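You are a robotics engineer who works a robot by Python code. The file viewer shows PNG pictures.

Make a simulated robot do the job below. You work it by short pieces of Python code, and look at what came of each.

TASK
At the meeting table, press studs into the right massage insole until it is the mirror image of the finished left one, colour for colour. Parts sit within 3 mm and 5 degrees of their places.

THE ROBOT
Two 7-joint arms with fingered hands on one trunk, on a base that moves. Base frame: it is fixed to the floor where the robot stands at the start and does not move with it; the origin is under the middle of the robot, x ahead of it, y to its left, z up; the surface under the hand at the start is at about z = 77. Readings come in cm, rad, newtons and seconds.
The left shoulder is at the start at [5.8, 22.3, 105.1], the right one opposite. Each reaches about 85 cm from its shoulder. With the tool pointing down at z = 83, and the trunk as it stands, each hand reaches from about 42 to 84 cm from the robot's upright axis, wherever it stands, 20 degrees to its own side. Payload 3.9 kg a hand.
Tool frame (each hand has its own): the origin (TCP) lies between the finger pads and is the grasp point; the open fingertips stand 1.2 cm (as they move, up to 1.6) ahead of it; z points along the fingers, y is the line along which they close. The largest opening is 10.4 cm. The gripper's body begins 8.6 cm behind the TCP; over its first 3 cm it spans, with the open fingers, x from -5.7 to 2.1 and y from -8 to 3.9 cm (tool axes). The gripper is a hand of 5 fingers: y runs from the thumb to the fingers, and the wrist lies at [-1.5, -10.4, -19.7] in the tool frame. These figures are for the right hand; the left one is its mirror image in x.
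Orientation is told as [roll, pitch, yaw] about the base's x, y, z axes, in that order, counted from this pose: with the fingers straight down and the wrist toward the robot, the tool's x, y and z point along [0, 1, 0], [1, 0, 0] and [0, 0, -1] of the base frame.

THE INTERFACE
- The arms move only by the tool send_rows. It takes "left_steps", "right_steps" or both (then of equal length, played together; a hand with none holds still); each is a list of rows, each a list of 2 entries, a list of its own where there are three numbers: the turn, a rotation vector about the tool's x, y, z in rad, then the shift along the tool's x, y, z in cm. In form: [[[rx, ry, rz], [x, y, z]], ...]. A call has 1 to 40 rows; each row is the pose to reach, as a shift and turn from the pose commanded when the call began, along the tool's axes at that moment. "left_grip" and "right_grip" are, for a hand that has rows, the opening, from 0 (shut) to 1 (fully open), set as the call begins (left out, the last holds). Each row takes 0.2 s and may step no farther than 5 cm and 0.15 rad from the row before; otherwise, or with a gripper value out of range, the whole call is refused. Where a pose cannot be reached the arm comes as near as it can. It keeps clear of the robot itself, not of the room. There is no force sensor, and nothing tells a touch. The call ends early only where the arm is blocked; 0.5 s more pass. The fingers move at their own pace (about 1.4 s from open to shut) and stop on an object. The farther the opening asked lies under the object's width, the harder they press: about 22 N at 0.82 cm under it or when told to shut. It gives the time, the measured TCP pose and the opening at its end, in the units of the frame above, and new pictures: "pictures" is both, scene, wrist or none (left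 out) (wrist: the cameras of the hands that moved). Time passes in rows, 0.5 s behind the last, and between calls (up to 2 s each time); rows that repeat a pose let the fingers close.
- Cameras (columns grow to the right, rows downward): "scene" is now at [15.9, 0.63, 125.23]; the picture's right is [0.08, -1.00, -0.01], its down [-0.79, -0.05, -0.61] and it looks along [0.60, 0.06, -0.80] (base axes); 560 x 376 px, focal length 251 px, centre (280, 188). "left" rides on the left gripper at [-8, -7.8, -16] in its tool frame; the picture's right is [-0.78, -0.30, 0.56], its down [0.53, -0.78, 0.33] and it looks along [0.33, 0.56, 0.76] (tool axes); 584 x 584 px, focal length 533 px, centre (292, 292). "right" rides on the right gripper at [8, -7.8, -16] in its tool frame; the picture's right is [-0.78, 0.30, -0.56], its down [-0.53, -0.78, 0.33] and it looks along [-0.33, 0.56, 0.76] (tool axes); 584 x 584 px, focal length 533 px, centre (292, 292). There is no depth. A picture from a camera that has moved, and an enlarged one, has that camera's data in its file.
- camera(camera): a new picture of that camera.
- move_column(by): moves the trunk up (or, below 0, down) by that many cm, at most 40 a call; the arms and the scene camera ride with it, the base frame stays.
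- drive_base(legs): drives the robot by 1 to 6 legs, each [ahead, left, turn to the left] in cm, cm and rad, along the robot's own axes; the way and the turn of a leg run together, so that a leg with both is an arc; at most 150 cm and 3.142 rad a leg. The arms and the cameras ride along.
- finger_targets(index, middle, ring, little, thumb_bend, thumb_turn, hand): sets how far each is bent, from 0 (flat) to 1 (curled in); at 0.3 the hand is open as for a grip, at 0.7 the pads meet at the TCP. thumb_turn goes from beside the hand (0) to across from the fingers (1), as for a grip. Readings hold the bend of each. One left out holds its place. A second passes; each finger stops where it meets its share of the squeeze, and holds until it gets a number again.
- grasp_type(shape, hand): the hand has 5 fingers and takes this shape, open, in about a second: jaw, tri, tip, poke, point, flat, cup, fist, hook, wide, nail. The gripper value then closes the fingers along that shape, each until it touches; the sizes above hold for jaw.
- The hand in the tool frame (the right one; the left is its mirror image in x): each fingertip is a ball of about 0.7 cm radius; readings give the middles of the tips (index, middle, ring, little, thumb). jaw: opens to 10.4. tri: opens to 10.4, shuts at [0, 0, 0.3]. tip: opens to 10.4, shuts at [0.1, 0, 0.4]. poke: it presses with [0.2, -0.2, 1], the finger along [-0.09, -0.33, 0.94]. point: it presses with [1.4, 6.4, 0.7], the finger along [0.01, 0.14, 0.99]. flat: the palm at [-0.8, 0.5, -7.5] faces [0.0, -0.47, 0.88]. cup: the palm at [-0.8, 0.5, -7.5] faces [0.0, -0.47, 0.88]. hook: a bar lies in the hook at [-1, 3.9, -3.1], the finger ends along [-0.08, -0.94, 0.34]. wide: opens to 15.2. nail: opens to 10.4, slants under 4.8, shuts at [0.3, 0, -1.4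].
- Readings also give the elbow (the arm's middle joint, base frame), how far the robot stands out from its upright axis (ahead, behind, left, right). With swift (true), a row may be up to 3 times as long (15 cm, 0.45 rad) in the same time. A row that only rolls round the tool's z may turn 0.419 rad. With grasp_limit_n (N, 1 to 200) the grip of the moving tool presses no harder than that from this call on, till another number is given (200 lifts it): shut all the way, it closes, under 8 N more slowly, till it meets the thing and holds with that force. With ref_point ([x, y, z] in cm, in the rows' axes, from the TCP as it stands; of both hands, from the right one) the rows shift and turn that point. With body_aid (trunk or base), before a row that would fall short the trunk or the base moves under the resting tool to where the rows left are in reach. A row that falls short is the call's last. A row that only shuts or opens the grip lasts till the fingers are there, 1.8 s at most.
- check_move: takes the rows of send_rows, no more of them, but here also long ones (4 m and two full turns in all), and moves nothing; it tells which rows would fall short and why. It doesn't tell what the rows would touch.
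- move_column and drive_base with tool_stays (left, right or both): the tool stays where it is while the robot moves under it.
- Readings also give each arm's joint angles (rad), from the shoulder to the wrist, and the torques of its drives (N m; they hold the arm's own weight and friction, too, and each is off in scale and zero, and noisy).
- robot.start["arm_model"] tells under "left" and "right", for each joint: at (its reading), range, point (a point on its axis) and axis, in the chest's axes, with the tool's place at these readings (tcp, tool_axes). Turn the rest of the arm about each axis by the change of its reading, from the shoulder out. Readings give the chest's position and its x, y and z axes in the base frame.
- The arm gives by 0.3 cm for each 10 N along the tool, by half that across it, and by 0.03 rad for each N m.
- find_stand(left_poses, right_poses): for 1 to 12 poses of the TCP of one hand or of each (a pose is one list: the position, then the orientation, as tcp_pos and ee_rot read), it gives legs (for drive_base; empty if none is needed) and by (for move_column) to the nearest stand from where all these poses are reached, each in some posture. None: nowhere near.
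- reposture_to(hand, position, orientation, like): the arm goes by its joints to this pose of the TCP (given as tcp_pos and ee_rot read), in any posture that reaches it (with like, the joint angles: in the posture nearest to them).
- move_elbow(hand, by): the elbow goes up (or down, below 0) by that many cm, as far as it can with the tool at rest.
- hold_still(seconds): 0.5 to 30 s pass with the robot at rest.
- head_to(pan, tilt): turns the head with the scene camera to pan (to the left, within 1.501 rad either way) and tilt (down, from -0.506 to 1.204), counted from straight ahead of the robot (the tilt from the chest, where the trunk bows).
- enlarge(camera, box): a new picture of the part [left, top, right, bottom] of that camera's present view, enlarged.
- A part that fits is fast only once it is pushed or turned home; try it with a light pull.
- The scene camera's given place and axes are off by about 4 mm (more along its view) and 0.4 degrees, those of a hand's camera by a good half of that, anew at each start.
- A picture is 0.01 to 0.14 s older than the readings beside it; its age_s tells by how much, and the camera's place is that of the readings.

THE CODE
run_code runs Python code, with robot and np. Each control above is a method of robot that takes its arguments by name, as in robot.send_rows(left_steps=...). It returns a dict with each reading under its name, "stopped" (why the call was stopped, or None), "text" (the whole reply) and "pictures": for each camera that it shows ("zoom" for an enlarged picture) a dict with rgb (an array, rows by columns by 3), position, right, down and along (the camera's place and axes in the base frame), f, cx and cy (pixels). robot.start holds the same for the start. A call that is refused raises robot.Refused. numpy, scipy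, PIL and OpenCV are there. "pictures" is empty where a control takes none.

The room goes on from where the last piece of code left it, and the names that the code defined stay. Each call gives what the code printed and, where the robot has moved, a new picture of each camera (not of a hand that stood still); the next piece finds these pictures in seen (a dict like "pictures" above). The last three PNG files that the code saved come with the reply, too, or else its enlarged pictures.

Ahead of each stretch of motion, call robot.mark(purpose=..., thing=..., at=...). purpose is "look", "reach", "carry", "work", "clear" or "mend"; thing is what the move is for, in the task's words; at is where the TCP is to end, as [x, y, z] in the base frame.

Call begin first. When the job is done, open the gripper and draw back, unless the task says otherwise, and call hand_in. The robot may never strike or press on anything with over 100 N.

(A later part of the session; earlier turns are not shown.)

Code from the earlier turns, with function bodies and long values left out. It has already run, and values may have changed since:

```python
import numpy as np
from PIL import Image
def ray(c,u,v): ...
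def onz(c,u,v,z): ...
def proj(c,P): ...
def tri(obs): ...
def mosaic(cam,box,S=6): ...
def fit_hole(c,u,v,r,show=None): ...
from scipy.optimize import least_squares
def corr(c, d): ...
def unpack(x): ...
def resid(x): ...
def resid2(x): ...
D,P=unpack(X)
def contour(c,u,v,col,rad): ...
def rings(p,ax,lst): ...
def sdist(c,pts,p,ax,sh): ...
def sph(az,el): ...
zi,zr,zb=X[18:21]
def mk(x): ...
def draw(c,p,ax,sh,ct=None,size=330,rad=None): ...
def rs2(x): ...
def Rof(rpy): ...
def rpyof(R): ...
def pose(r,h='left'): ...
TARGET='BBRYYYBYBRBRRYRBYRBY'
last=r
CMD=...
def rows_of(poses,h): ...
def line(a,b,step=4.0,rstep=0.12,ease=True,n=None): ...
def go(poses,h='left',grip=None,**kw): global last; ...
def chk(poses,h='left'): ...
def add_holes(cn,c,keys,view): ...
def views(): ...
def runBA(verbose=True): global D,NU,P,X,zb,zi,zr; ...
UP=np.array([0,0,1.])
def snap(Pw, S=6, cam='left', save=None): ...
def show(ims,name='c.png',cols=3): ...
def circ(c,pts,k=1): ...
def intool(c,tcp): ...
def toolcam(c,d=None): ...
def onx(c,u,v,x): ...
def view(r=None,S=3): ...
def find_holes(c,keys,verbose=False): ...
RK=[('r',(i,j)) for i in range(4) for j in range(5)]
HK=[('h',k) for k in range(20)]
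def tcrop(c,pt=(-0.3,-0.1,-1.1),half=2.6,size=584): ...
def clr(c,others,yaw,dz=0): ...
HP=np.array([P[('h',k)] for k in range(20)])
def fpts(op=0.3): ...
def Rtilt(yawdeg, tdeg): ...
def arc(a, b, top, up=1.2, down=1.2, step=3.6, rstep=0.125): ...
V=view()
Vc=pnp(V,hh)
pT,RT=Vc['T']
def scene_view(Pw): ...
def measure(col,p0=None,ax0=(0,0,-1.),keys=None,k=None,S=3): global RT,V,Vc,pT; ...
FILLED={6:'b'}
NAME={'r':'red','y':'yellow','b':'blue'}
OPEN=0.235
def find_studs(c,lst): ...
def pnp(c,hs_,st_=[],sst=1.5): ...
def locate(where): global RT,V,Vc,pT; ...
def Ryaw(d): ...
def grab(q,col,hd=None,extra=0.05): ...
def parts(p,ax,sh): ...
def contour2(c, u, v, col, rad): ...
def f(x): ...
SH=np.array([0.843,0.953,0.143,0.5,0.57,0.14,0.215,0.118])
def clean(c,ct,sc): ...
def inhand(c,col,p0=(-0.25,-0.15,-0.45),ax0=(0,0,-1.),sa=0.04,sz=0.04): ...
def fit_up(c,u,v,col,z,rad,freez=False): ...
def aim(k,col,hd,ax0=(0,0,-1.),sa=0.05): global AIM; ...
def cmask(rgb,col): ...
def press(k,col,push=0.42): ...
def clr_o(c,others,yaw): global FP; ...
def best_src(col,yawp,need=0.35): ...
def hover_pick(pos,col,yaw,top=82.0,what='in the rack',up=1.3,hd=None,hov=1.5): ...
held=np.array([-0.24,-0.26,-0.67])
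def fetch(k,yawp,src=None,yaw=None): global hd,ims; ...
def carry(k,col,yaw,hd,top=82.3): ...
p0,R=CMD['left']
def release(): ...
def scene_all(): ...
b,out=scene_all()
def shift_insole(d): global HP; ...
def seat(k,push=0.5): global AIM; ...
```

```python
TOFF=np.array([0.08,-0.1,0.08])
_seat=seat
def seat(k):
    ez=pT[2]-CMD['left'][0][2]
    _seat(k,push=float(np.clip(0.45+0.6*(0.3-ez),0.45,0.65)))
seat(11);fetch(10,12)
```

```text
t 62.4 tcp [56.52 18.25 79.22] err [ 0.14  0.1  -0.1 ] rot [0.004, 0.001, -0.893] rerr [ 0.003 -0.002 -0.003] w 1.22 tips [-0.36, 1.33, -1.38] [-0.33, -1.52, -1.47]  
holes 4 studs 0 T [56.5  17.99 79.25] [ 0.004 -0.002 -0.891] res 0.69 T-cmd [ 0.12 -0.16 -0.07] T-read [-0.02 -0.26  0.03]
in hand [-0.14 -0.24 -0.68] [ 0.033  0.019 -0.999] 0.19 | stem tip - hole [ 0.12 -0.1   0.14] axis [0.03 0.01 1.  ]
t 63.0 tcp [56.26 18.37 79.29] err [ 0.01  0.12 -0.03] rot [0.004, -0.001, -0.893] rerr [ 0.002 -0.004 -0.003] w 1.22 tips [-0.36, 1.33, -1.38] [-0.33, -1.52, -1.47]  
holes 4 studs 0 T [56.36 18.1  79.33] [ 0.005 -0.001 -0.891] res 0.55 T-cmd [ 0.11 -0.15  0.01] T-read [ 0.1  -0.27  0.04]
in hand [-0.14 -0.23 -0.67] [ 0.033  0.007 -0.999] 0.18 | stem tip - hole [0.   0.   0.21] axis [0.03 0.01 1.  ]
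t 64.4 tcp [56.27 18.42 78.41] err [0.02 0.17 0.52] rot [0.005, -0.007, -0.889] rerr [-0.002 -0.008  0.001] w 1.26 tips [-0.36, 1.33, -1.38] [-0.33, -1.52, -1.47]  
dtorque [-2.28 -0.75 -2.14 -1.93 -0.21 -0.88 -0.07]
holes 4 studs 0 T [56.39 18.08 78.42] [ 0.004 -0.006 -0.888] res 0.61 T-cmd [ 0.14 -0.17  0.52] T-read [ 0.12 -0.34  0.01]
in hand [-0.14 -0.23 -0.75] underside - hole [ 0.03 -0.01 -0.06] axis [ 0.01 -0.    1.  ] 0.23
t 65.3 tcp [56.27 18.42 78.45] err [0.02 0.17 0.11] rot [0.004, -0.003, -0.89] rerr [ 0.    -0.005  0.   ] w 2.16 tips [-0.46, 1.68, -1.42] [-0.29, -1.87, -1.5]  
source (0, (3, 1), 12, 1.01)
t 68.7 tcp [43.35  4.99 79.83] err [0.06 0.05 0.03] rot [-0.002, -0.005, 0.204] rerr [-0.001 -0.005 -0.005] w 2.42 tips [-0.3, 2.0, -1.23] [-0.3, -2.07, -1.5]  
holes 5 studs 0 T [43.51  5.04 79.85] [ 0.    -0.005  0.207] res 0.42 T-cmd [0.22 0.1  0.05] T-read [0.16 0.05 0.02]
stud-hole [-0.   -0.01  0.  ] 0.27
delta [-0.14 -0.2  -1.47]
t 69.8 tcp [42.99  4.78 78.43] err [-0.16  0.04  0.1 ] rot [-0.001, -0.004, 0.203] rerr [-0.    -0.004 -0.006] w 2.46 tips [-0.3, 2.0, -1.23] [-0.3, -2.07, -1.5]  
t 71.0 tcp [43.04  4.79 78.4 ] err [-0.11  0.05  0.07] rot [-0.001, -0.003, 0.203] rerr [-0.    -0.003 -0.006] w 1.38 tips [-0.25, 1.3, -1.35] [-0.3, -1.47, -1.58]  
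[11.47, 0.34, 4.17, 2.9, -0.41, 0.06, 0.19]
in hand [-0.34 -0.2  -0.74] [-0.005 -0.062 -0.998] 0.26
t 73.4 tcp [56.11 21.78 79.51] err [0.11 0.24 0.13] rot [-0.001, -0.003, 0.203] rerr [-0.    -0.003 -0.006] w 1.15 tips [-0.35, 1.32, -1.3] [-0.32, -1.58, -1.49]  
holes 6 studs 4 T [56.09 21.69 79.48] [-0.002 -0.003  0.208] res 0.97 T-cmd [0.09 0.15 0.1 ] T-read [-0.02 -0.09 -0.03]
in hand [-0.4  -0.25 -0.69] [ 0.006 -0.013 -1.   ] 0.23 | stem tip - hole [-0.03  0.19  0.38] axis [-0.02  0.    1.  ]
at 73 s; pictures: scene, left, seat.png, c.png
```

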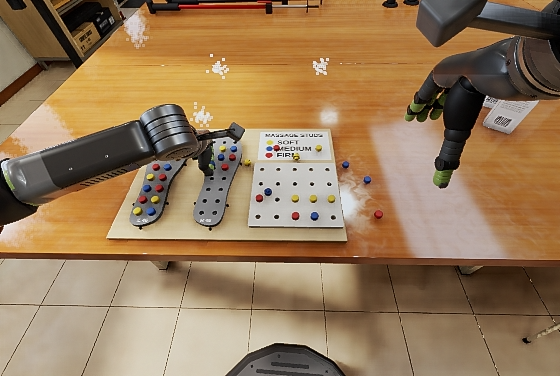

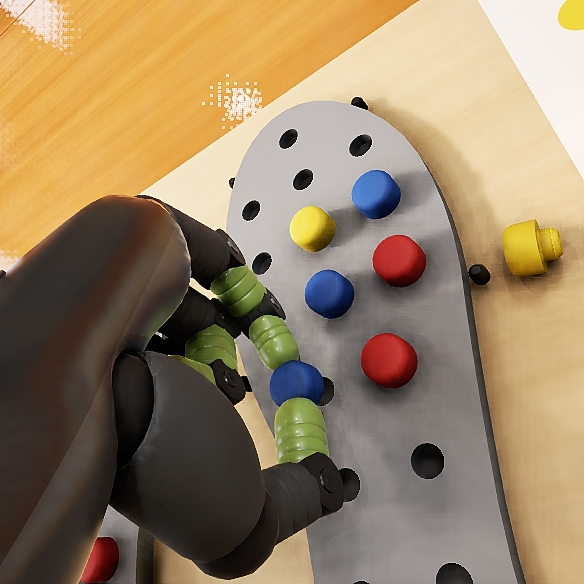

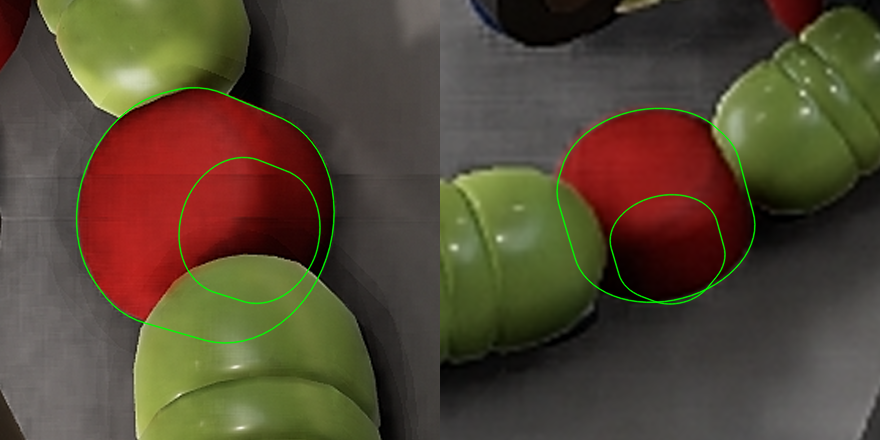

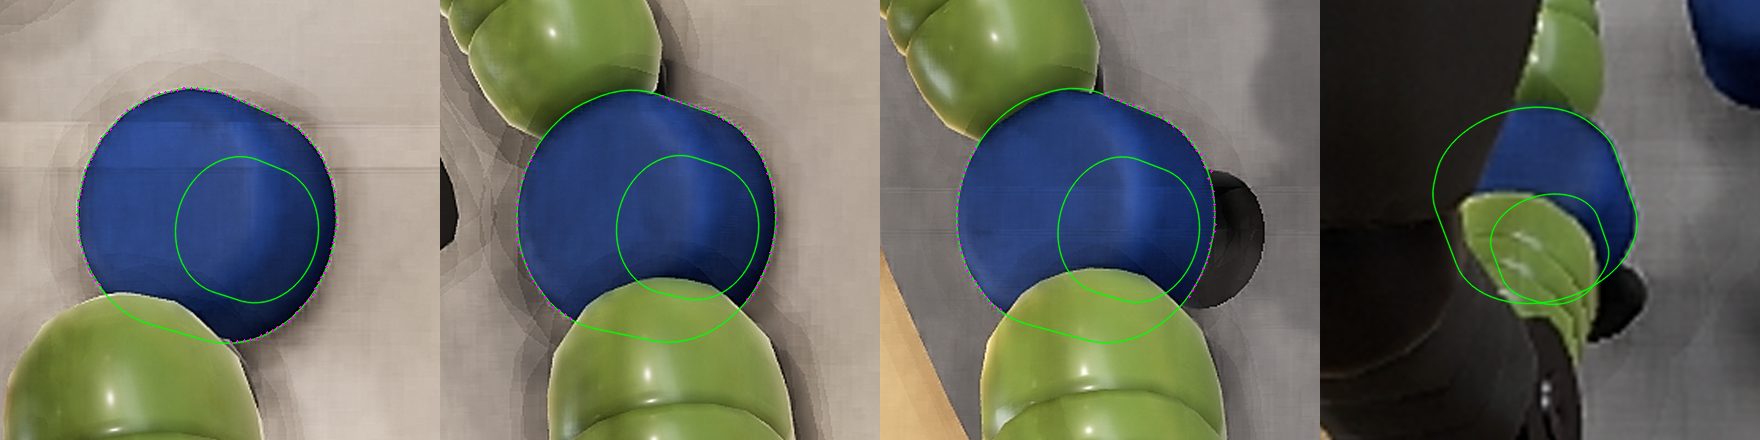

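```python
G=0.7
def press(k,col,push=0.42):
    pw,aw,p_,ax_=AIM;p0,R=CMD['left'];e=pw-0.57*aw-HP[k];t0=np.array(last['left_joint torques'])
    robot.mark(purpose='work',thing='press the '+NAME[col]+' stud into its hole',at=(p0-e-[0,0,0.57]).round(1).tolist())
    xy=p0[:2]-G*e[:2];zm=p0[2]-e[2]  # stem at the mouth
    zs=[max(zm+0.22,(p0[2]+zm)/2) if e[2]>0.25 else p0[2],zm+0.03,zm-0.3,zm-0.68,zm-0.57-push]
    r=go([(np.r_[xy,z],R) for z in zs]);print('dtorque',(np.array(r['left_joint torques'])-t0).round(2))
    locate('insole');p_,ax_,e,im=inhand(V,col,p_,sa=0.1);pw=pT+RT@p_;aw=RT@ax_
    off=pw-HP[k];print('in hand',p_.round(2),'underside - hole',off.round(2),'axis',aw.round(2),round(e,2))
    B=scene_view(HP[k])
    return off,[draw(Vc,HP[k],UP,SH,size=440),draw(B,HP[k],UP,SH,size=440,rad=50)]
def seat(k):
    col=TARGET[k].lower()
    for it in range(2):
        pw,aw,p_,ax_=AIM;e=pw-0.57*aw-HP[k]
        if np.hypot(*e[:2])<0.2 and e[2]<0.55:break
        p0,R=CMD['left'];go([(p0-e*[G,G,1]+[0,0,min(e[2],0.22)],R)]);aim(k,col,p_)
    ez=pT[2]-CMD['left'][0][2]
    off,ims=press(k,col,float(np.clip(0.45+0.6*(0.3-ez),0.45,0.65)));show(ims,'seat.png')
    if not(abs(off[2])<0.13 and np.hypot(*off[:2])<0.13): raise RuntimeError('not seated')
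    FILLED[k]=col;release()
def grab(q,col,hd=None,extra=0.0):
    hd=held if hd is None else hd
    p0,R=CMD['left'];d=q-RT@hd-pT-[0,0,extra];print('delta',d.round(2))
    pz=p0+d*[G,G,1]
    go([(np.r_[pz[:2],p0[2]+d[2]*0.3],R),(np.r_[pz[:2],p0[2]+d[2]*0.75],R),(pz,R)])
    r=go([(pz,R)],grip=0.0,grasp_limit_n=5);print(r['left_joint torques'])
    a=snap(q+[0,0,0.5],S=3);p_,ax_,e,im=inhand(a,col,hd);print('in hand',p_.round(2),ax_.round(3),round(e,2))
    ft=np.array(r['left_fingertips']);sep=ft[0,1]-ft[4,1]
    return (2.5<sep<3.1 and np.linalg.norm(p_-hd)<0.3),p_,im
seat(10);fetch(12,-60)
```

```text
t 74.7 tcp [56.23 21.56 78.44] err [0.21 0.15 0.58] rot [-0.006, -0.01, 0.205] rerr [-0.004 -0.011 -0.004] w 1.28 tips [-0.3, 1.13, -1.37] [-0.23, -1.52, -1.6]  
dtorque [-3.24 -1.97 -2.04 -1.19  0.5   0.33 -0.07]
holes 5 studs 3 T [56.18 21.43 78.4 ] [-0.006 -0.011  0.208] res 0.67 T-cmd [0.16 0.02 0.54] T-read [-0.05 -0.13 -0.04]
in hand [-0.29 -0.25 -0.75] underside - hole [ 0.03  0.03 -0.07] axis [-0.01  0.01  1.  ] 0.24
t 75.6 tcp [56.17 21.31 78.34] err [ 0.15 -0.1   0.03] rot [-0.003, -0.004, 0.206] rerr [-0.002 -0.005 -0.003] w 2.2 tips [-0.24, 1.69, -1.35] [-0.18, -2.0, -1.47]  
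source (2, (3, 2), -58, 0.45)
t 79.4 tcp [43.57  0.54 79.98] err [-0.04 -0.03  0.18] rot [0.0, -0.001, -1.012] rerr [-0.001 -0.001  0.   ] w 2.36 tips [-0.25, 1.9, -1.29] [-0.2, -1.98, -1.55]  
holes 1 studs 0 T [43.54  0.48 79.98] [ 0.002  0.    -1.012] res 0.2 T-cmd [-0.07 -0.09  0.18] T-read [-0.03 -0.06  0.  ]
stud-hole [-0.02  0.01  0.  ] 0.31
delta [ 0.14  0.01 -1.6 ]
t 80.4 tcp [43.75  0.56 78.32] err [ 0.04 -0.01  0.12] rot [0.002, 0.001, -1.01] rerr [ 0.002 -0.001  0.002] w 2.39 tips [-0.35, 1.91, -1.49] [-0.18, -1.96, -1.53]  
t 81.8 tcp [43.71  0.56 78.28] err [ 0.   -0.01  0.08] rot [0.002, 0.001, -1.01] rerr [ 0.002 -0.001  0.002] w 1.27 tips [-0.34, 1.27, -1.41] [-0.38, -1.5, -1.57]  
[13.12, 0.86, 4.78, 1.2, -0.3, 0.9, 0.12]
in hand [-0.37 -0.23 -0.74] [-0.01   0.013 -1.   ] 0.27
t 84.5 tcp [53.15 20.86 79.44] err [0.11 0.05 0.06] rot [0.005, -0.005, -1.05] rerr [-0.002 -0.007 -0.003] w 1.17 tips [-0.3, 1.29, -1.29] [-0.31, -1.48, -1.47]  
holes 5 studs 0 T [53.07 20.62 79.44] [ 0.004 -0.005 -1.048] res 0.75 T-cmd [ 0.04 -0.19  0.06] T-read [-0.08 -0.24  0.  ]
in hand [-0.36 -0.26 -0.71] [ 0.01   0.053 -0.999] 0.2 | stem tip - hole [-0.07 -0.04  0.36] axis [ 0.03 -0.04  1.  ]
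at 84 s; pictures: scene, left, seat.png, c.png
```

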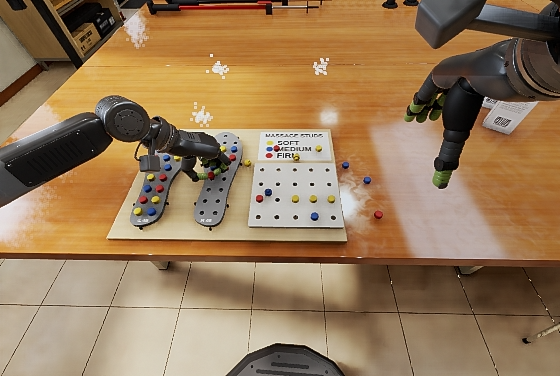

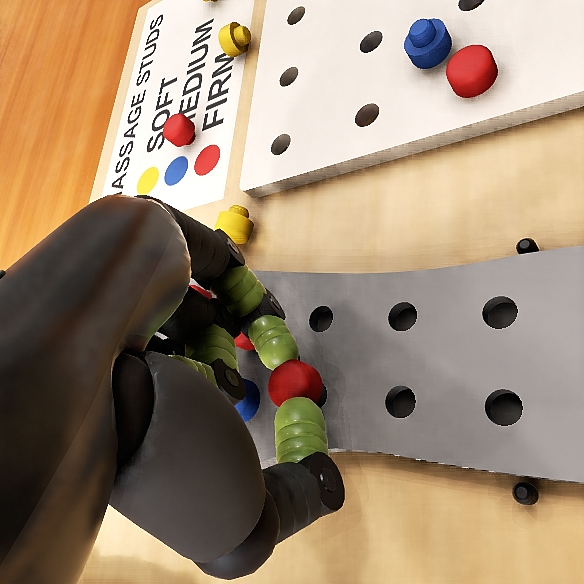

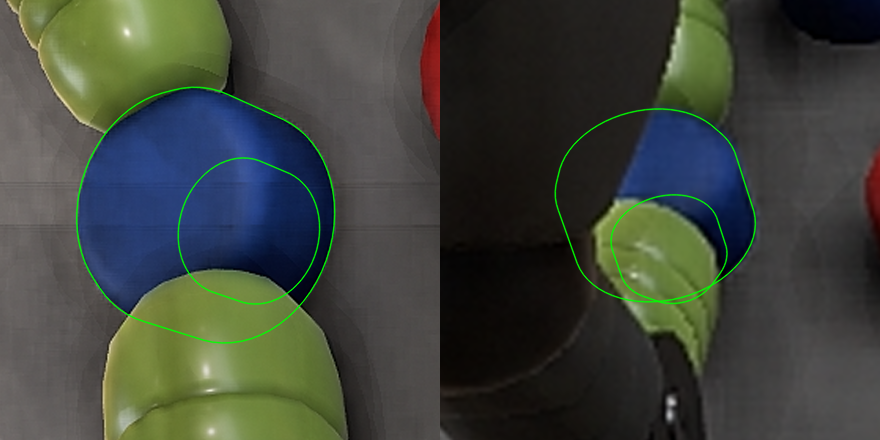

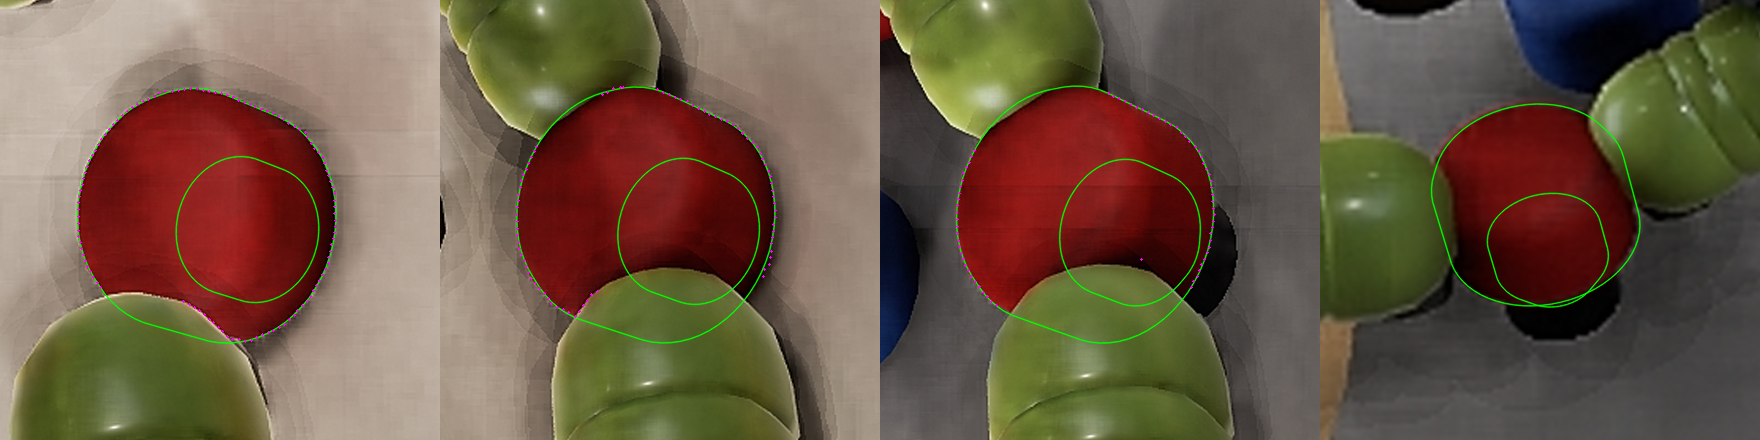

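```python
seat(12);fetch(13,-45)
```

```text
t 85.8 tcp [53.19 20.93 78.36] err [0.11 0.09 0.5 ] rot [0.009, -0.009, -1.05] rerr [-0.003 -0.012 -0.003] w 1.24 tips [-0.33, 1.21, -1.48] [-0.31, -1.48, -1.47]  
dtorque [-3.53 -1.44 -2.24 -0.93 -0.03 -0.41 -0.09]
holes 5 studs 0 T [53.16 20.63 78.4 ] [ 0.007 -0.009 -1.048] res 0.6 T-cmd [ 0.08 -0.21  0.54] T-read [-0.03 -0.3   0.04]
in hand [-0.37 -0.29 -0.76] underside - hole [ 0.01 -0.03 -0.07] axis [ 0.01 -0.    1.  ] 0.19
t 86.7 tcp [53.01 20.89 78.39] err [-0.07  0.05  0.08] rot [0.006, -0.006, -1.051] rerr [-0.002 -0.008 -0.004] w 2.16 tips [-0.23, 1.73, -1.44] [-0.3, -1.9, -1.47]  
source (1, (2, 2), -46, 1.1)
t 89.2 tcp [48.24  1.03 79.81] err [0.13 0.18 0.01] rot [-0.002, 0.0, -0.802] rerr [-0.001  0.001  0.001] w 2.51 tips [-0.19, 1.9, -1.38] [-0.2, -2.01, -1.61]  
holes 4 studs 2 T [48.34  0.93 79.88] [-0.001 -0.001 -0.805] res 0.79 T-cmd [0.23 0.08 0.08] T-read [ 0.1  -0.1   0.07]
stud-hole [-0.01 -0.    0.  ] 0.29
delta [-0.16 -0.18 -1.5 ]
t 90.2 tcp [48.1   0.87 78.34] err [0.1  0.15 0.04] rot [-0.003, -0.004, -0.802] rerr [-0.005 -0.001  0.001] w 2.49 tips [-0.19, 1.9, -1.38] [-0.2, -2.01, -1.61]  
t 91.6 tcp [48.12  0.87 78.38] err [0.12 0.15 0.08] rot [-0.003, -0.004, -0.802] rerr [-0.005 -0.001  0.001] w 1.21 tips [-0.35, 1.19, -1.35] [-0.27, -1.56, -1.52]  
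[13.58, 1.19, 4.9, 1.62, -0.31, 0.83, 0.18]
in hand [-0.26 -0.26 -0.71] [-0.007  0.025 -1.   ] 0.25
t 93.9 tcp [53.24 17.94 79.59] err [ 0.13 -0.    0.18] rot [0.001, 0.003, -0.785] rerr [0.003 0.001 0.   ] w 1.14 tips [-0.25, 1.21, -1.3] [-0.27, -1.56, -1.52]  
holes 3 studs 0 T [53.26 17.64 79.48] [-0.     0.003 -0.783] res 0.76 T-cmd [ 0.15 -0.3   0.07] T-read [ 0.02 -0.3  -0.11]
in hand [-0.26 -0.26 -0.7 ] [ 0.006  0.044 -0.999] 0.21 | stem tip - hole [ 0.06 -0.19  0.39] axis [ 0.04 -0.03  1.  ]
at 94 s; pictures: scene, left, seat.png, c.png
```

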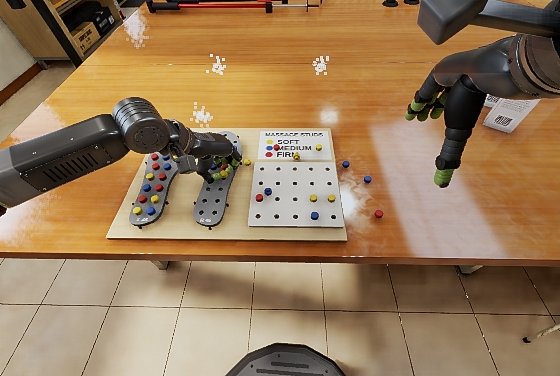

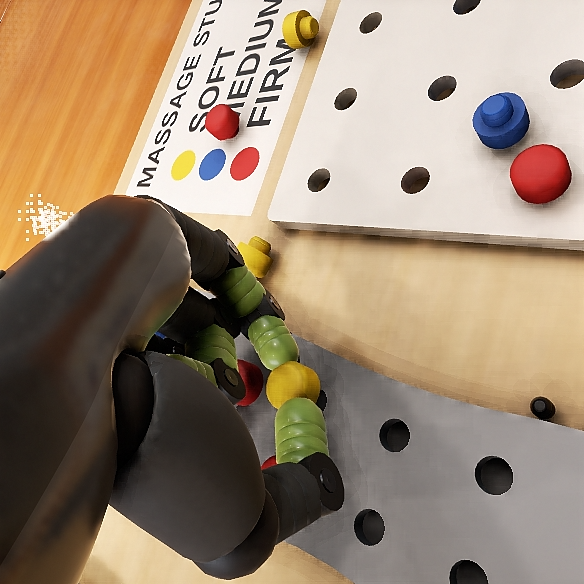

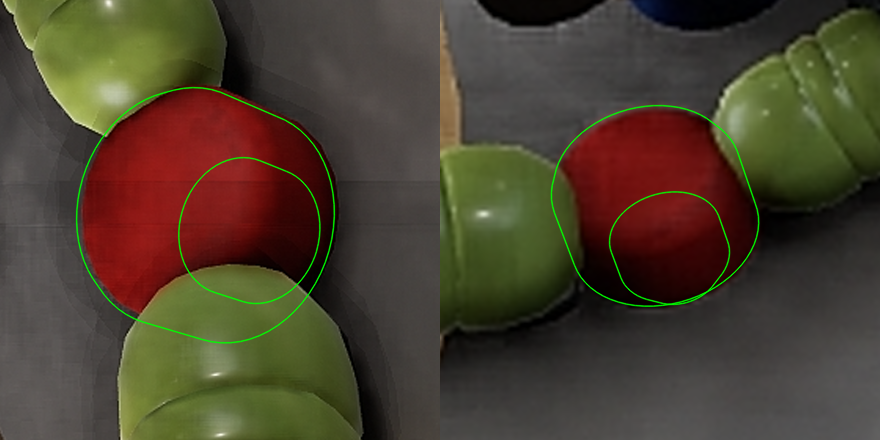

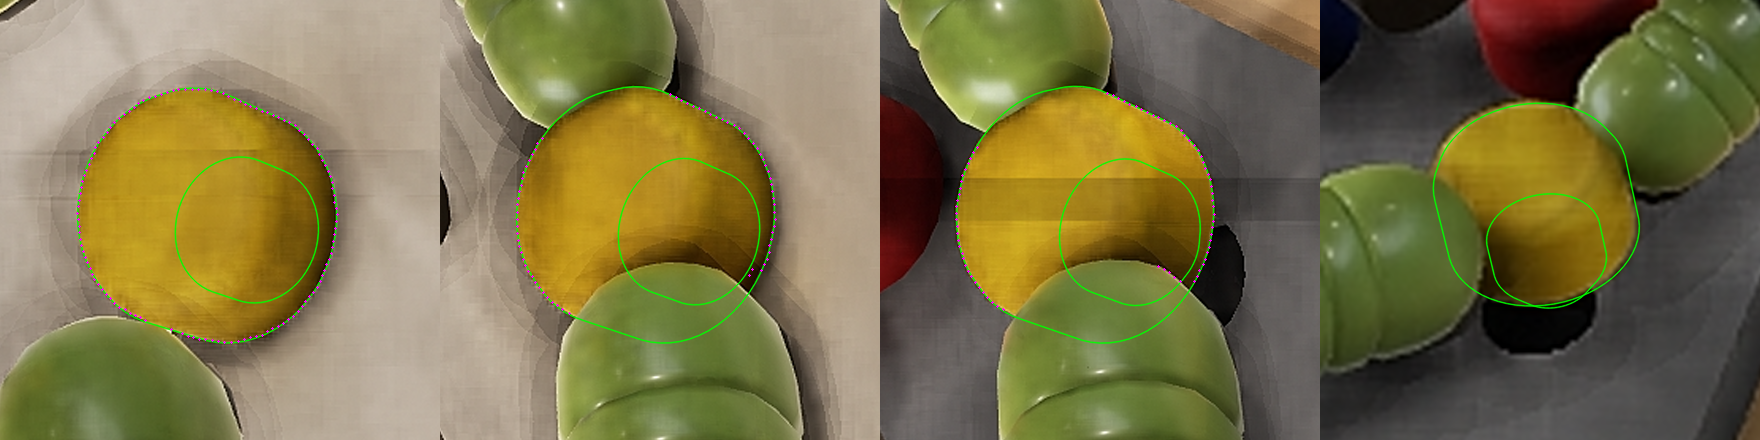

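```python
Vr=pnp(V,find_holes(V,RK))
ct=contour2(Vr,500*3,120*3,'b',130)
s=least_squares(lambda x:sdist(Vr,ct,np.r_[x,zr+SH[1]],-UP,SH),[49.1,6.75],loss='cauchy');UD=np.r_[s.x,zr];print(UD,np.median(abs(s.fun)))
print([(y,round(clr_o(P[('r',(2,0))],[UD],y),2)) for y in range(-110,31,10)])
seat(13)
```

```text
[49.18838475  6.88697062 79.04882963] 0.28061960056038515
[(-110, np.float64(0.78)), (-100, np.float64(0.51)), (-90, np.float64(0.2)), (-80, np.float64(-0.15)), (-70, np.float64(-0.52)), (-60, np.float64(-0.86)), (-50, np.float64(-0.86)), (-40, np.float64(-0.86)), (-30, np.float64(-0.74)), (-20, np.float64(-0.34)), (-10, np.float64(0.02)), (0, np.float64(0.35)), (10, np.float64(0.64)), (20, np.float64(0.9)), (30, np.float64(1.14))]
t 95.3 tcp [53.18 18.19 78.38] err [0.11 0.12 0.52] rot [0.003, -0.009, -0.783] rerr [-0.004 -0.008  0.002] w 1.24 tips [-0.26, 1.14, -1.35] [-0.16, -1.5, -1.49]  
dtorque [-4.07 -0.11 -1.75 -0.25  0.06 -0.94 -0.02]
holes 3 studs 0 T [53.26 17.84 78.41] [ 0.006 -0.007 -0.782] res 0.83 T-cmd [ 0.19 -0.24  0.55] T-read [ 0.08 -0.35  0.03]
in hand [-0.24 -0.26 -0.75] underside - hole [ 0.08  0.01 -0.07] axis [ 0.01 -0.01  1.  ] 0.32
t 96.1 tcp [53.13 18.06 78.26] err [ 0.06 -0.01 -0.05] rot [0.002, -0.004, -0.784] rerr [-0.001 -0.004  0.001] w 2.1 tips [-0.36, 1.6, -1.51] [-0.19, -1.78, -1.61]
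at 96 s; pictures: scene, left, seat.png
```

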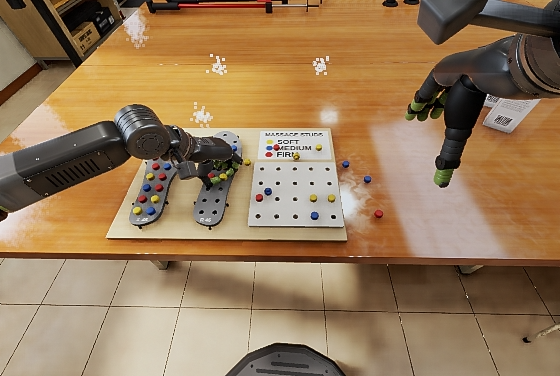

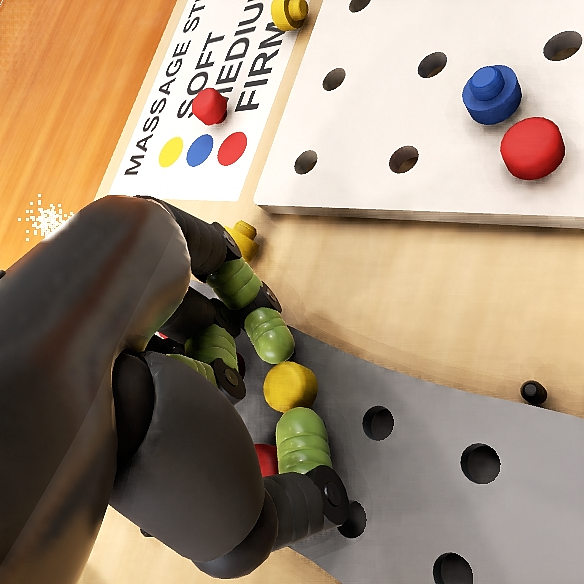

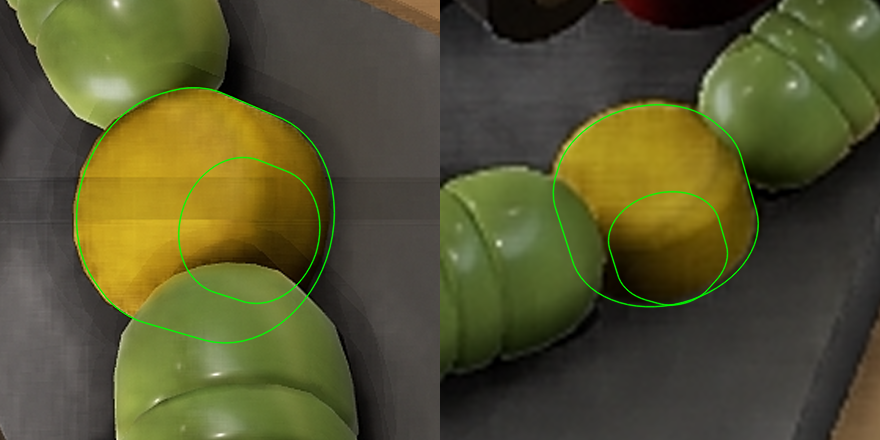

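```python
def locate_loose(pos,col):
    locate('rack');sc=Vc['f']/np.dot(pos-Vc['position'],Vc['along'])
    uv=proj(Vc,pos+[0,0,.45])
    q,e,ct=fit_up(Vc,*uv,col,pos[2],1.6*sc);qf,ef,_=fit_up(Vc,*uv,col,pos[2],1.6*sc,freez=True)
    print('stud',q.round(2),round(e,2),'free z',qf.round(2),round(ef,2),'in T',(RT.T@(q-pT)).round(2))
    return q,e,draw(Vc,q,UP,SH,ct,size=440)
def down_to(q,hd,rows=(0.3,0.75,1)):
    p0,R=CMD['left'];d=q-RT@hd-pT;print('delta',d.round(2));pz=p0+d*[G,G,1]
    go([(np.r_[pz[:2],p0[2]+d[2]*t],R) for t in rows])
def shut(col,hd,ax0=(0,0,-1.)):
    r=go([CMD['left']],grip=0.0,grasp_limit_n=5)
    a=snap(pose(r)[0]+pose(r)[1]@(hd+[0,0,-0.45]),S=3);p_,ax_,e,im=inhand(a,col,hd,ax0,sa=0.1);print('in hand',p_.round(2),ax_.round(3),round(e,2))
    ft=np.array(r['left_fingertips']);sep=ft[0,1]-ft[4,1]
    return (2.5<sep<3.1 and np.linalg.norm(p_-hd)<0.3),p_,im
pos=np.array([63.94,6.13,zb+0.57])
hover_pick(pos,'r',-60,what='on the card');q,e,im=locate_loose(pos,'r');ims=[im]
assert e<0.7 and np.linalg.norm(q-pos)<0.5
down_to(q,held);q,e,im=locate_loose(q,'r');ims.append(im);show(ims)
```

```text
t 98.1 tcp [64.09  6.15 79.74] err [-0.11  0.03  0.17] rot [0.0, -0.002, -1.048] rerr [-0.002 -0.001 -0.001] w 2.5 tips [-0.17, 2.03, -1.51] [-0.17, -1.98, -1.53]  
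holes 5 studs 0 T [64.15  5.98 79.68] [ 1.000e-03 -2.000e-03 -1.049e+00] res 0.15 T-cmd [-0.04 -0.14  0.12] T-read [ 0.06 -0.17 -0.06]
stud [63.96  6.21 78.82] 0.35 free z [63.99  6.2  78.77] 0.26 in T [-0.05 -0.3   0.87]
delta [ 0.15  0.13 -1.54]
t 99.1 tcp [64.23  6.19 78.13] err [-0.07 -0.02  0.1 ] rot [0.001, -0.004, -1.048] rerr [-0.003 -0.003 -0.001] w 2.5 tips [-0.17, 2.03, -1.51] [-0.17, -1.98, -1.53]  
holes 5 studs 0 T [64.37  6.07 78.03] [-0.    -0.003 -1.047] res 0.41 T-cmd [ 0.07 -0.15 -0.  ] T-read [ 0.14 -0.12 -0.1 ]
stud [63.95  6.21 78.82] 0.4 free z [64.    6.2  78.75] 0.27 in T [-0.29 -0.33 -0.79]
at 99 s; pictures: scene, left, c.png
```

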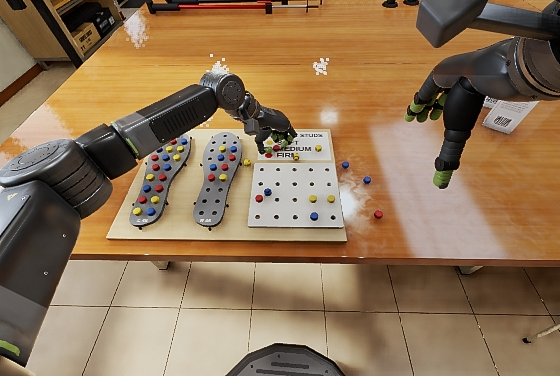

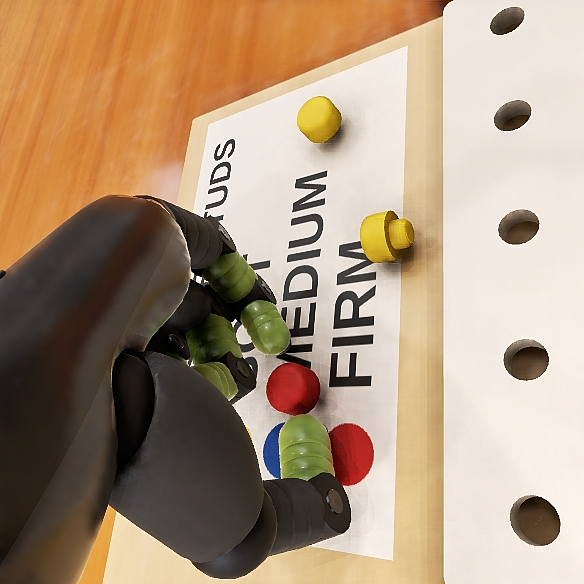

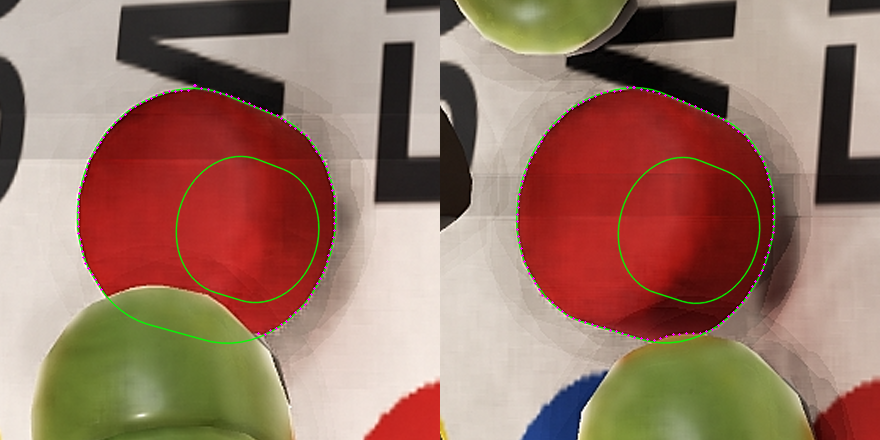

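```python
def shut(col,hd,ax0=(0,0,-1.),d=(0,0,0)):
    p0,R=CMD['left']
    if np.any(d):go([(p0+d,R)])
    r=go([CMD['left']],grip=0.0,grasp_limit_n=5)
    a=snap(pose(r)[0]+pose(r)[1]@(hd+[0,0,-0.45]),S=3);p_,ax_,e,im=inhand(a,col,hd,ax0,sa=0.1);print('in hand',p_.round(2),ax_.round(3),round(e,2))
    ft=np.array(r['left_fingertips']);sep=ft[0,1]-ft[4,1]
    return (2.5<sep<3.1 and np.linalg.norm(p_-hd)<0.3 and ax_@np.array(ax0)>0.985),p_,im
ok,hd,im=shut('r',held,d=np.array([0,0,0.07]));ims=[im]
if ok:ims+=carry(14,'r',-60,hd)
show(ims)
```

```text
t 99.4 tcp [64.26  6.19 78.18] err [-0.04 -0.02  0.08] rot [0.0, -0.006, -1.049] rerr [-0.005 -0.003 -0.002] w 2.5 tips [-0.17, 2.03, -1.51] [-0.17, -1.98, -1.53]  
t 100.8 tcp [64.27  6.2  78.19] err [-0.03 -0.01  0.09] rot [0.0, -0.006, -1.049] rerr [-0.005 -0.003 -0.002] w 1.23 tips [-0.32, 1.19, -1.37] [-0.28, -1.51, -1.54]  
in hand [-0.29 -0.26 -0.71] [ 0.011  0.048 -0.999] 0.29
t 103.3 tcp [49.74 20.98 79.43] err [0.05 0.16 0.02] rot [0.0, -0.006, -1.049] rerr [-0.005 -0.003 -0.002] w 1.15 tips [-0.3, 1.24, -1.31] [-0.28, -1.51, -1.54]  
holes 4 studs 0 T [49.78 20.66 79.42] [-1.000e-03 -7.000e-03 -1.046e+00] res 0.33 T-cmd [ 0.09 -0.16  0.01] T-read [ 0.04 -0.32 -0.01]
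in hand [-0.3  -0.28 -0.71] [ 0.021  0.057 -0.998] 0.22 | stem tip - hole [-0.04 -0.04  0.34] axis [ 0.04 -0.03  1.  ]
at 103 s; pictures: scene, left, c.png
```

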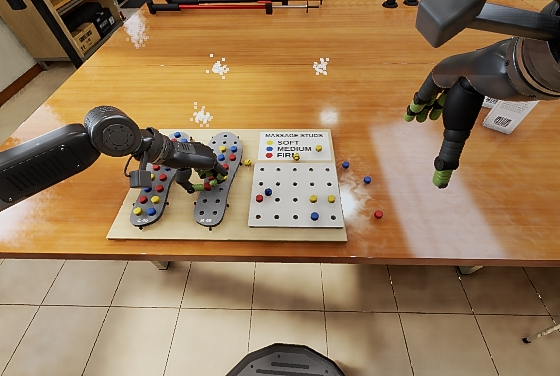

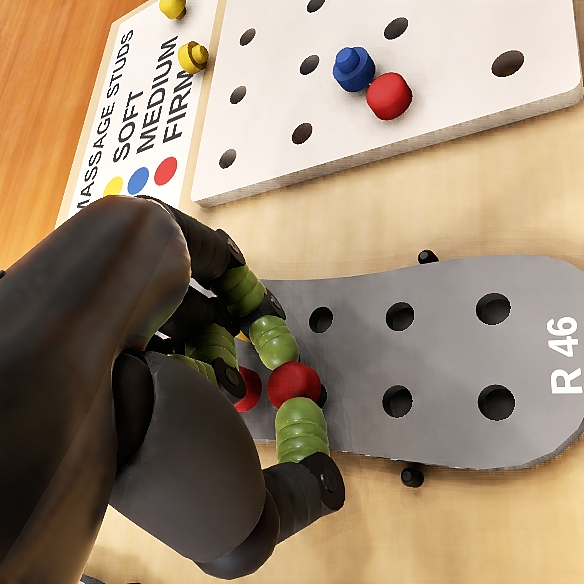

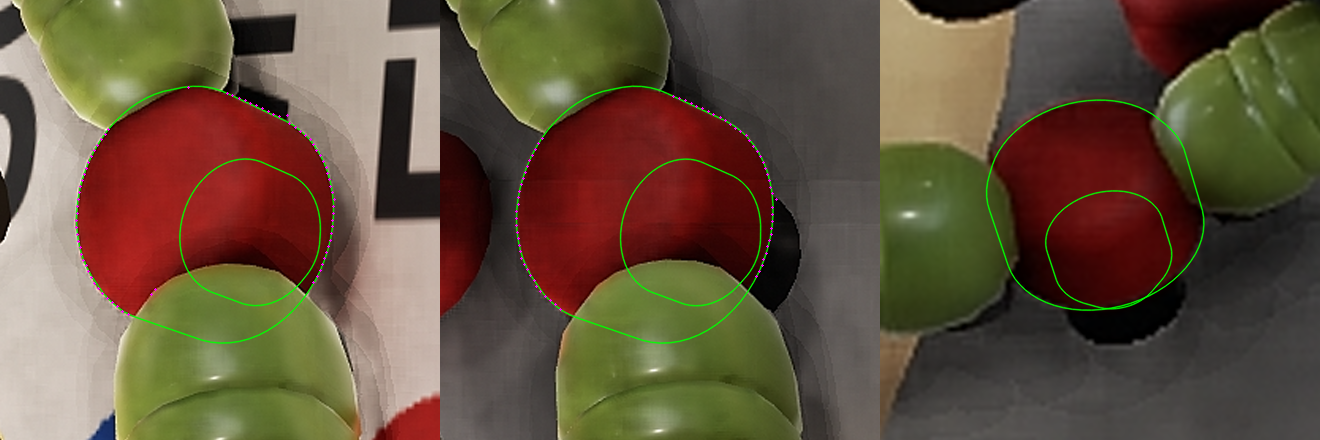

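```python
seat(14)
rt=(np.array([43.,-33.,104.]),CMD['right'][1]);chk([rt],'right')
_go=go
def go(poses,h='left',grip=None,**kw):
    global go
    go=_go
    rp=line(CMD['right'],rt,n=len(poses))
    r=_go(poses,h,grip,right_steps=rows_of(rp,'right'),**kw);CMD['right']=rt;print(r['right_tcp_pos'],r['right_elbow']);return r
fetch(15,-45)
```

```text
t 104.7 tcp [49.77 20.96 78.41] err [0.06 0.12 0.53] rot [0.004, -0.013, -1.047] rerr [-0.009 -0.01   0.   ] w 1.16 tips [-0.37, 1.18, -1.42] [-0.26, -1.53, -1.51]  
dtorque [-3.79 -1.08 -2.84 -0.44 -0.16 -0.77 -0.15]
holes 5 studs 0 T [49.79 20.67 78.43] [ 0.003 -0.011 -1.048] res 0.36 T-cmd [ 0.07 -0.18  0.55] T-read [ 0.02 -0.29  0.02]
in hand [-0.26 -0.29 -0.76] underside - hole [ 0.02 -0.01 -0.04] axis [0.01 0.01 1.  ] 0.22
t 105.6 tcp [49.82 20.86 78.35] err [0.11 0.02 0.02] rot [0.0, -0.007, -1.047] rerr [-0.006 -0.004  0.   ] w 2.11 tips [-0.27, 1.67, -1.34] [-0.24, -1.91, -1.57]  
every row is in reach
right fingertips at the last pose, as now bent (base frame): [[48.8, -32.4, 103.7], [48.9, -34.1, 103.6], [48.9, -35.8, 104.0], [48.7, -37.3, 105.9], [37.1, -33.0, 103.8]]
source (1, (3, 3), -46, 0.94)
t 108.9 tcp [43.82 -3.21 79.83] err [0.01 0.14 0.03] rot [0.0, -0.003, -0.801] rerr [-0.002 -0.002  0.002] w 2.41 tips [-0.16, 1.98, -1.28] [-0.22, -2.09, -1.54]  
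[43.0, -33.0, 104.04] [15.62, -53.32, 107.52]
holes 1 studs 0 T [43.92 -3.37 79.84] [ 0.002 -0.001 -0.8  ] res 0.2 T-cmd [ 0.12 -0.03  0.04] T-read [ 0.1  -0.16  0.01]
stud-hole [-0.   -0.01  0.  ] 0.29
delta [-0.04 -0.08 -1.46]
t 109.9 tcp [43.82 -3.42 78.45] err [ 0.04 -0.02  0.11] rot [0.0, -0.003, -0.801] rerr [-0.002 -0.002  0.002] w 2.42 tips [-0.16, 1.98, -1.28] [-0.22, -2.09, -1.54]  
t 111.2 tcp [43.8  -3.4  78.44] err [0.02 0.   0.1 ] rot [0.0, -0.003, -0.801] rerr [-0.002 -0.002  0.002] w 1.17 tips [-0.44, 1.24, -1.26] [-0.34, -1.46, -1.48]  
[13.6, 0.74, 5.13, 1.36, -0.38, 0.77, 0.18]
in hand [-0.36 -0.27 -0.67] [ 0.013  0.028 -1.   ] 0.2
t 114.5 tcp [49.96 18.12 79.81] err [0.07 0.03 0.36] rot [-0.001, -0.003, -0.783] rerr [-0.003 -0.001  0.002] w 1.07 tips [-0.21, 1.3, -1.33] [-0.34, -1.46, -1.48]  
holes 4 studs 0 T [50.02 18.   79.74] [ 0.    -0.004 -0.784] res 0.56 T-cmd [ 0.13 -0.09  0.29] T-read [ 0.06 -0.12 -0.07]
in hand [-0.31 -0.27 -0.62] [ 0.003  0.025 -1.   ] 0.19 | stem tip - hole [0.08 0.06 0.58] axis [ 0.02 -0.01  1.  ]
at 114 s; pictures: scene, right, left, seat.png, c.png
```

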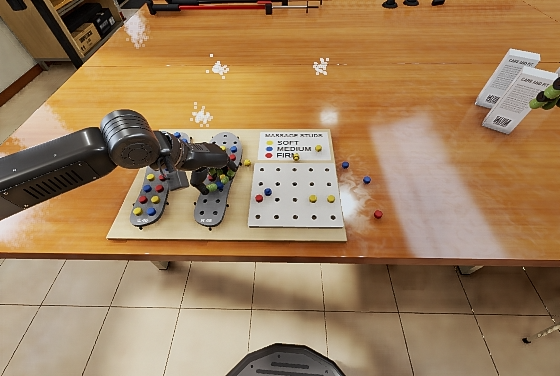

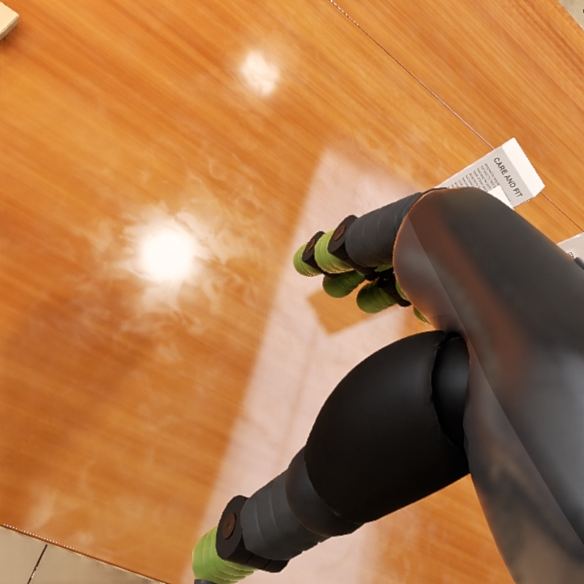

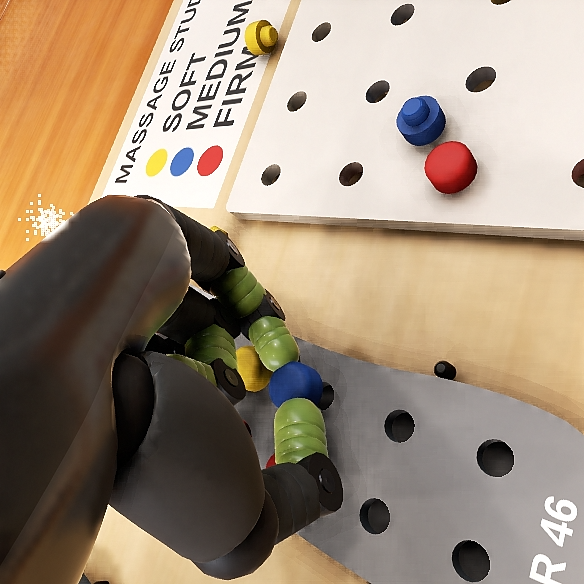

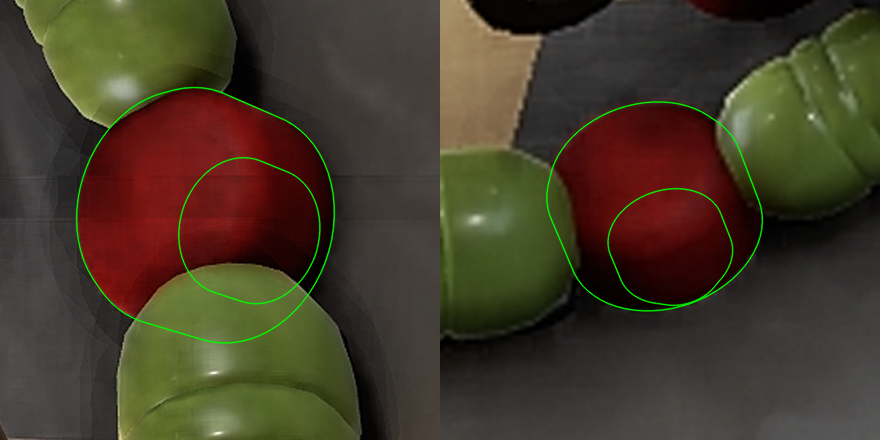

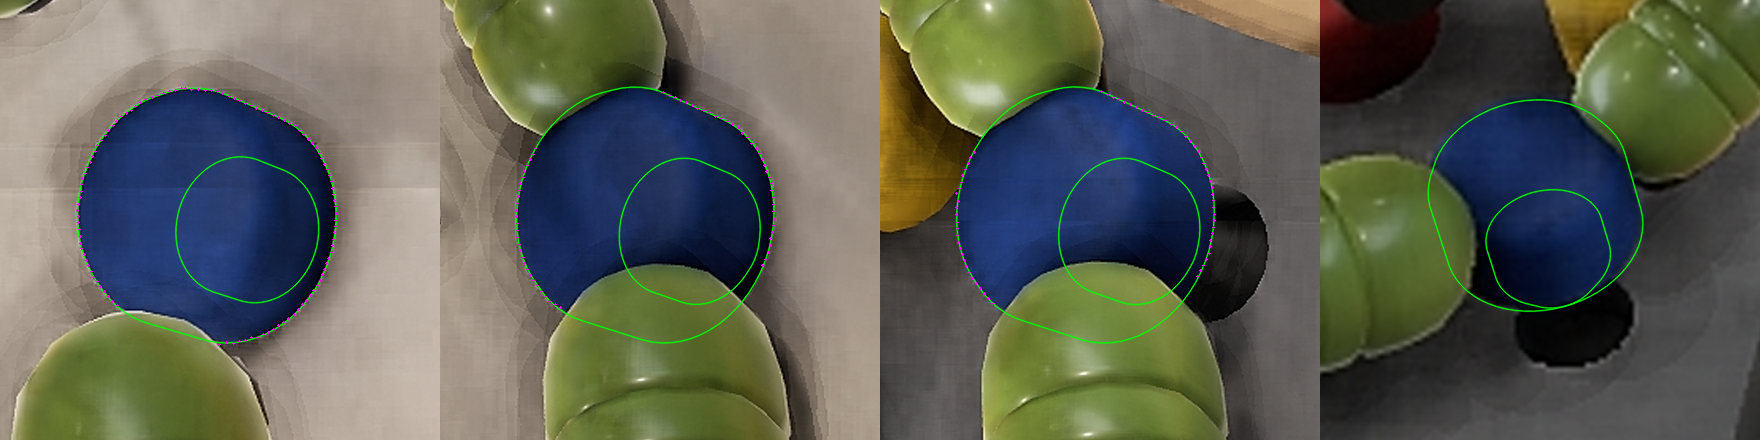

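```python
z=robot.enlarge(camera='scene',box=[455,45,560,140])['pictures']['zoom'];Image.fromarray(z['rgb']).save('leaf.png')
seat(15);fetch(7,-15)
```

```text
t 115.0 tcp [49.77 17.93 79.23] err [-0.06 -0.12  0.13] rot [-0.001, -0.003, -0.783] rerr [-0.003 -0.001  0.002] w 1.07 tips [-0.21, 1.3, -1.33] [-0.34, -1.46, -1.48]  
holes 4 studs 0 T [49.88 17.93 79.33] [-0.001 -0.002 -0.784] res 0.37 T-cmd [ 0.05 -0.12  0.23] T-read [ 0.11 -0.    0.1 ]
in hand [-0.31 -0.27 -0.63] [ 0.007  0.025 -1.   ] 0.23 | stem tip - hole [-0.06 -0.02  0.16] axis [ 0.02 -0.01  1.  ]
t 116.3 tcp [50.11 18.04 78.41] err [ 0.23 -0.02  0.54] rot [0.001, -0.011, -0.784] rerr [-0.007 -0.008  0.001] w 1.16 tips [-0.29, 1.27, -1.49] [-0.21, -1.44, -1.57]  
dtorque [-3.94 -0.48 -2.25  0.02  0.04 -0.31 -0.12]
holes 3 studs 0 T [50.   17.88 78.44] [ 0.003 -0.01  -0.784] res 0.5 T-cmd [ 0.12 -0.18  0.57] T-read [-0.11 -0.16  0.03]
in hand [-0.29 -0.3  -0.72] underside - hole [ 0.06 -0.03 -0.07] axis [ 0.01 -0.    1.  ] 0.18
t 117.2 tcp [50.09 17.99 78.41] err [ 0.21 -0.07  0.09] rot [0.001, -0.004, -0.782] rerr [-0.002 -0.004  0.003] w 2.16 tips [-0.4, 1.67, -1.37] [-0.29, -1.97, -1.56]  
source (1, (2, 3), -16, 2.3)
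t 119.5 tcp [48.27 -3.11 79.7 ] err [ 0.01 -0.15 -0.1 ] rot [0.005, -0.003, -0.281] rerr [ 0.004 -0.004 -0.002] w 2.57 tips [-0.3, 1.96, -1.42] [-0.29, -1.97, -1.56]  
holes 4 studs 0 T [48.37 -2.94 79.74] [ 0.006 -0.002 -0.28 ] res 0.21 T-cmd [ 0.11  0.02 -0.06] T-read [0.1  0.17 0.04]
stud-hole [-0. -0.  0.] 0.23
delta [-0.03 -0.12 -1.36]
t 120.6 tcp [48.41 -2.98 78.39] err [ 0.17  0.06 -0.05] rot [0.005, -0.005, -0.281] rerr [ 0.003 -0.006 -0.002] w 2.57 tips [-0.3, 1.96, -1.42] [-0.29, -1.97, -1.56]  
t 122.0 tcp [48.39 -2.96 78.38] err [ 0.15  0.08 -0.06] rot [0.005, -0.005, -0.283] rerr [ 0.003 -0.006 -0.004] w 1.27 tips [-0.35, 1.29, -1.37] [-0.24, -1.49, -1.61]  
[13.78, 0.2, 4.96, 1.61, -0.58, 0.38, 0.2]
in hand [-0.35 -0.27 -0.62] [ 0.011  0.003 -1.   ] 0.28
t 124.9 tcp [59.48 23.15 79.55] err [0.04 0.03 0.05] rot [-0.002, -0.006, -0.267] rerr [-0.003 -0.005 -0.005] w 1.17 tips [-0.37, 1.34, -1.26] [-0.32, -1.39, -1.52]  
holes 3 studs 2 T [59.49 23.   79.58] [-0.003 -0.005 -0.264] res 0.57 T-cmd [ 0.05 -0.12  0.08] T-read [ 0.01 -0.15  0.03]
in hand [-0.35 -0.26 -0.53] [ 0.01   0.017 -1.   ] 0.28 | stem tip - hole [-0.03 -0.03  0.32] axis [0.01 0.01 1.  ]
at 125 s; pictures: scene, left, leaf.png, seat.png, c.png
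```

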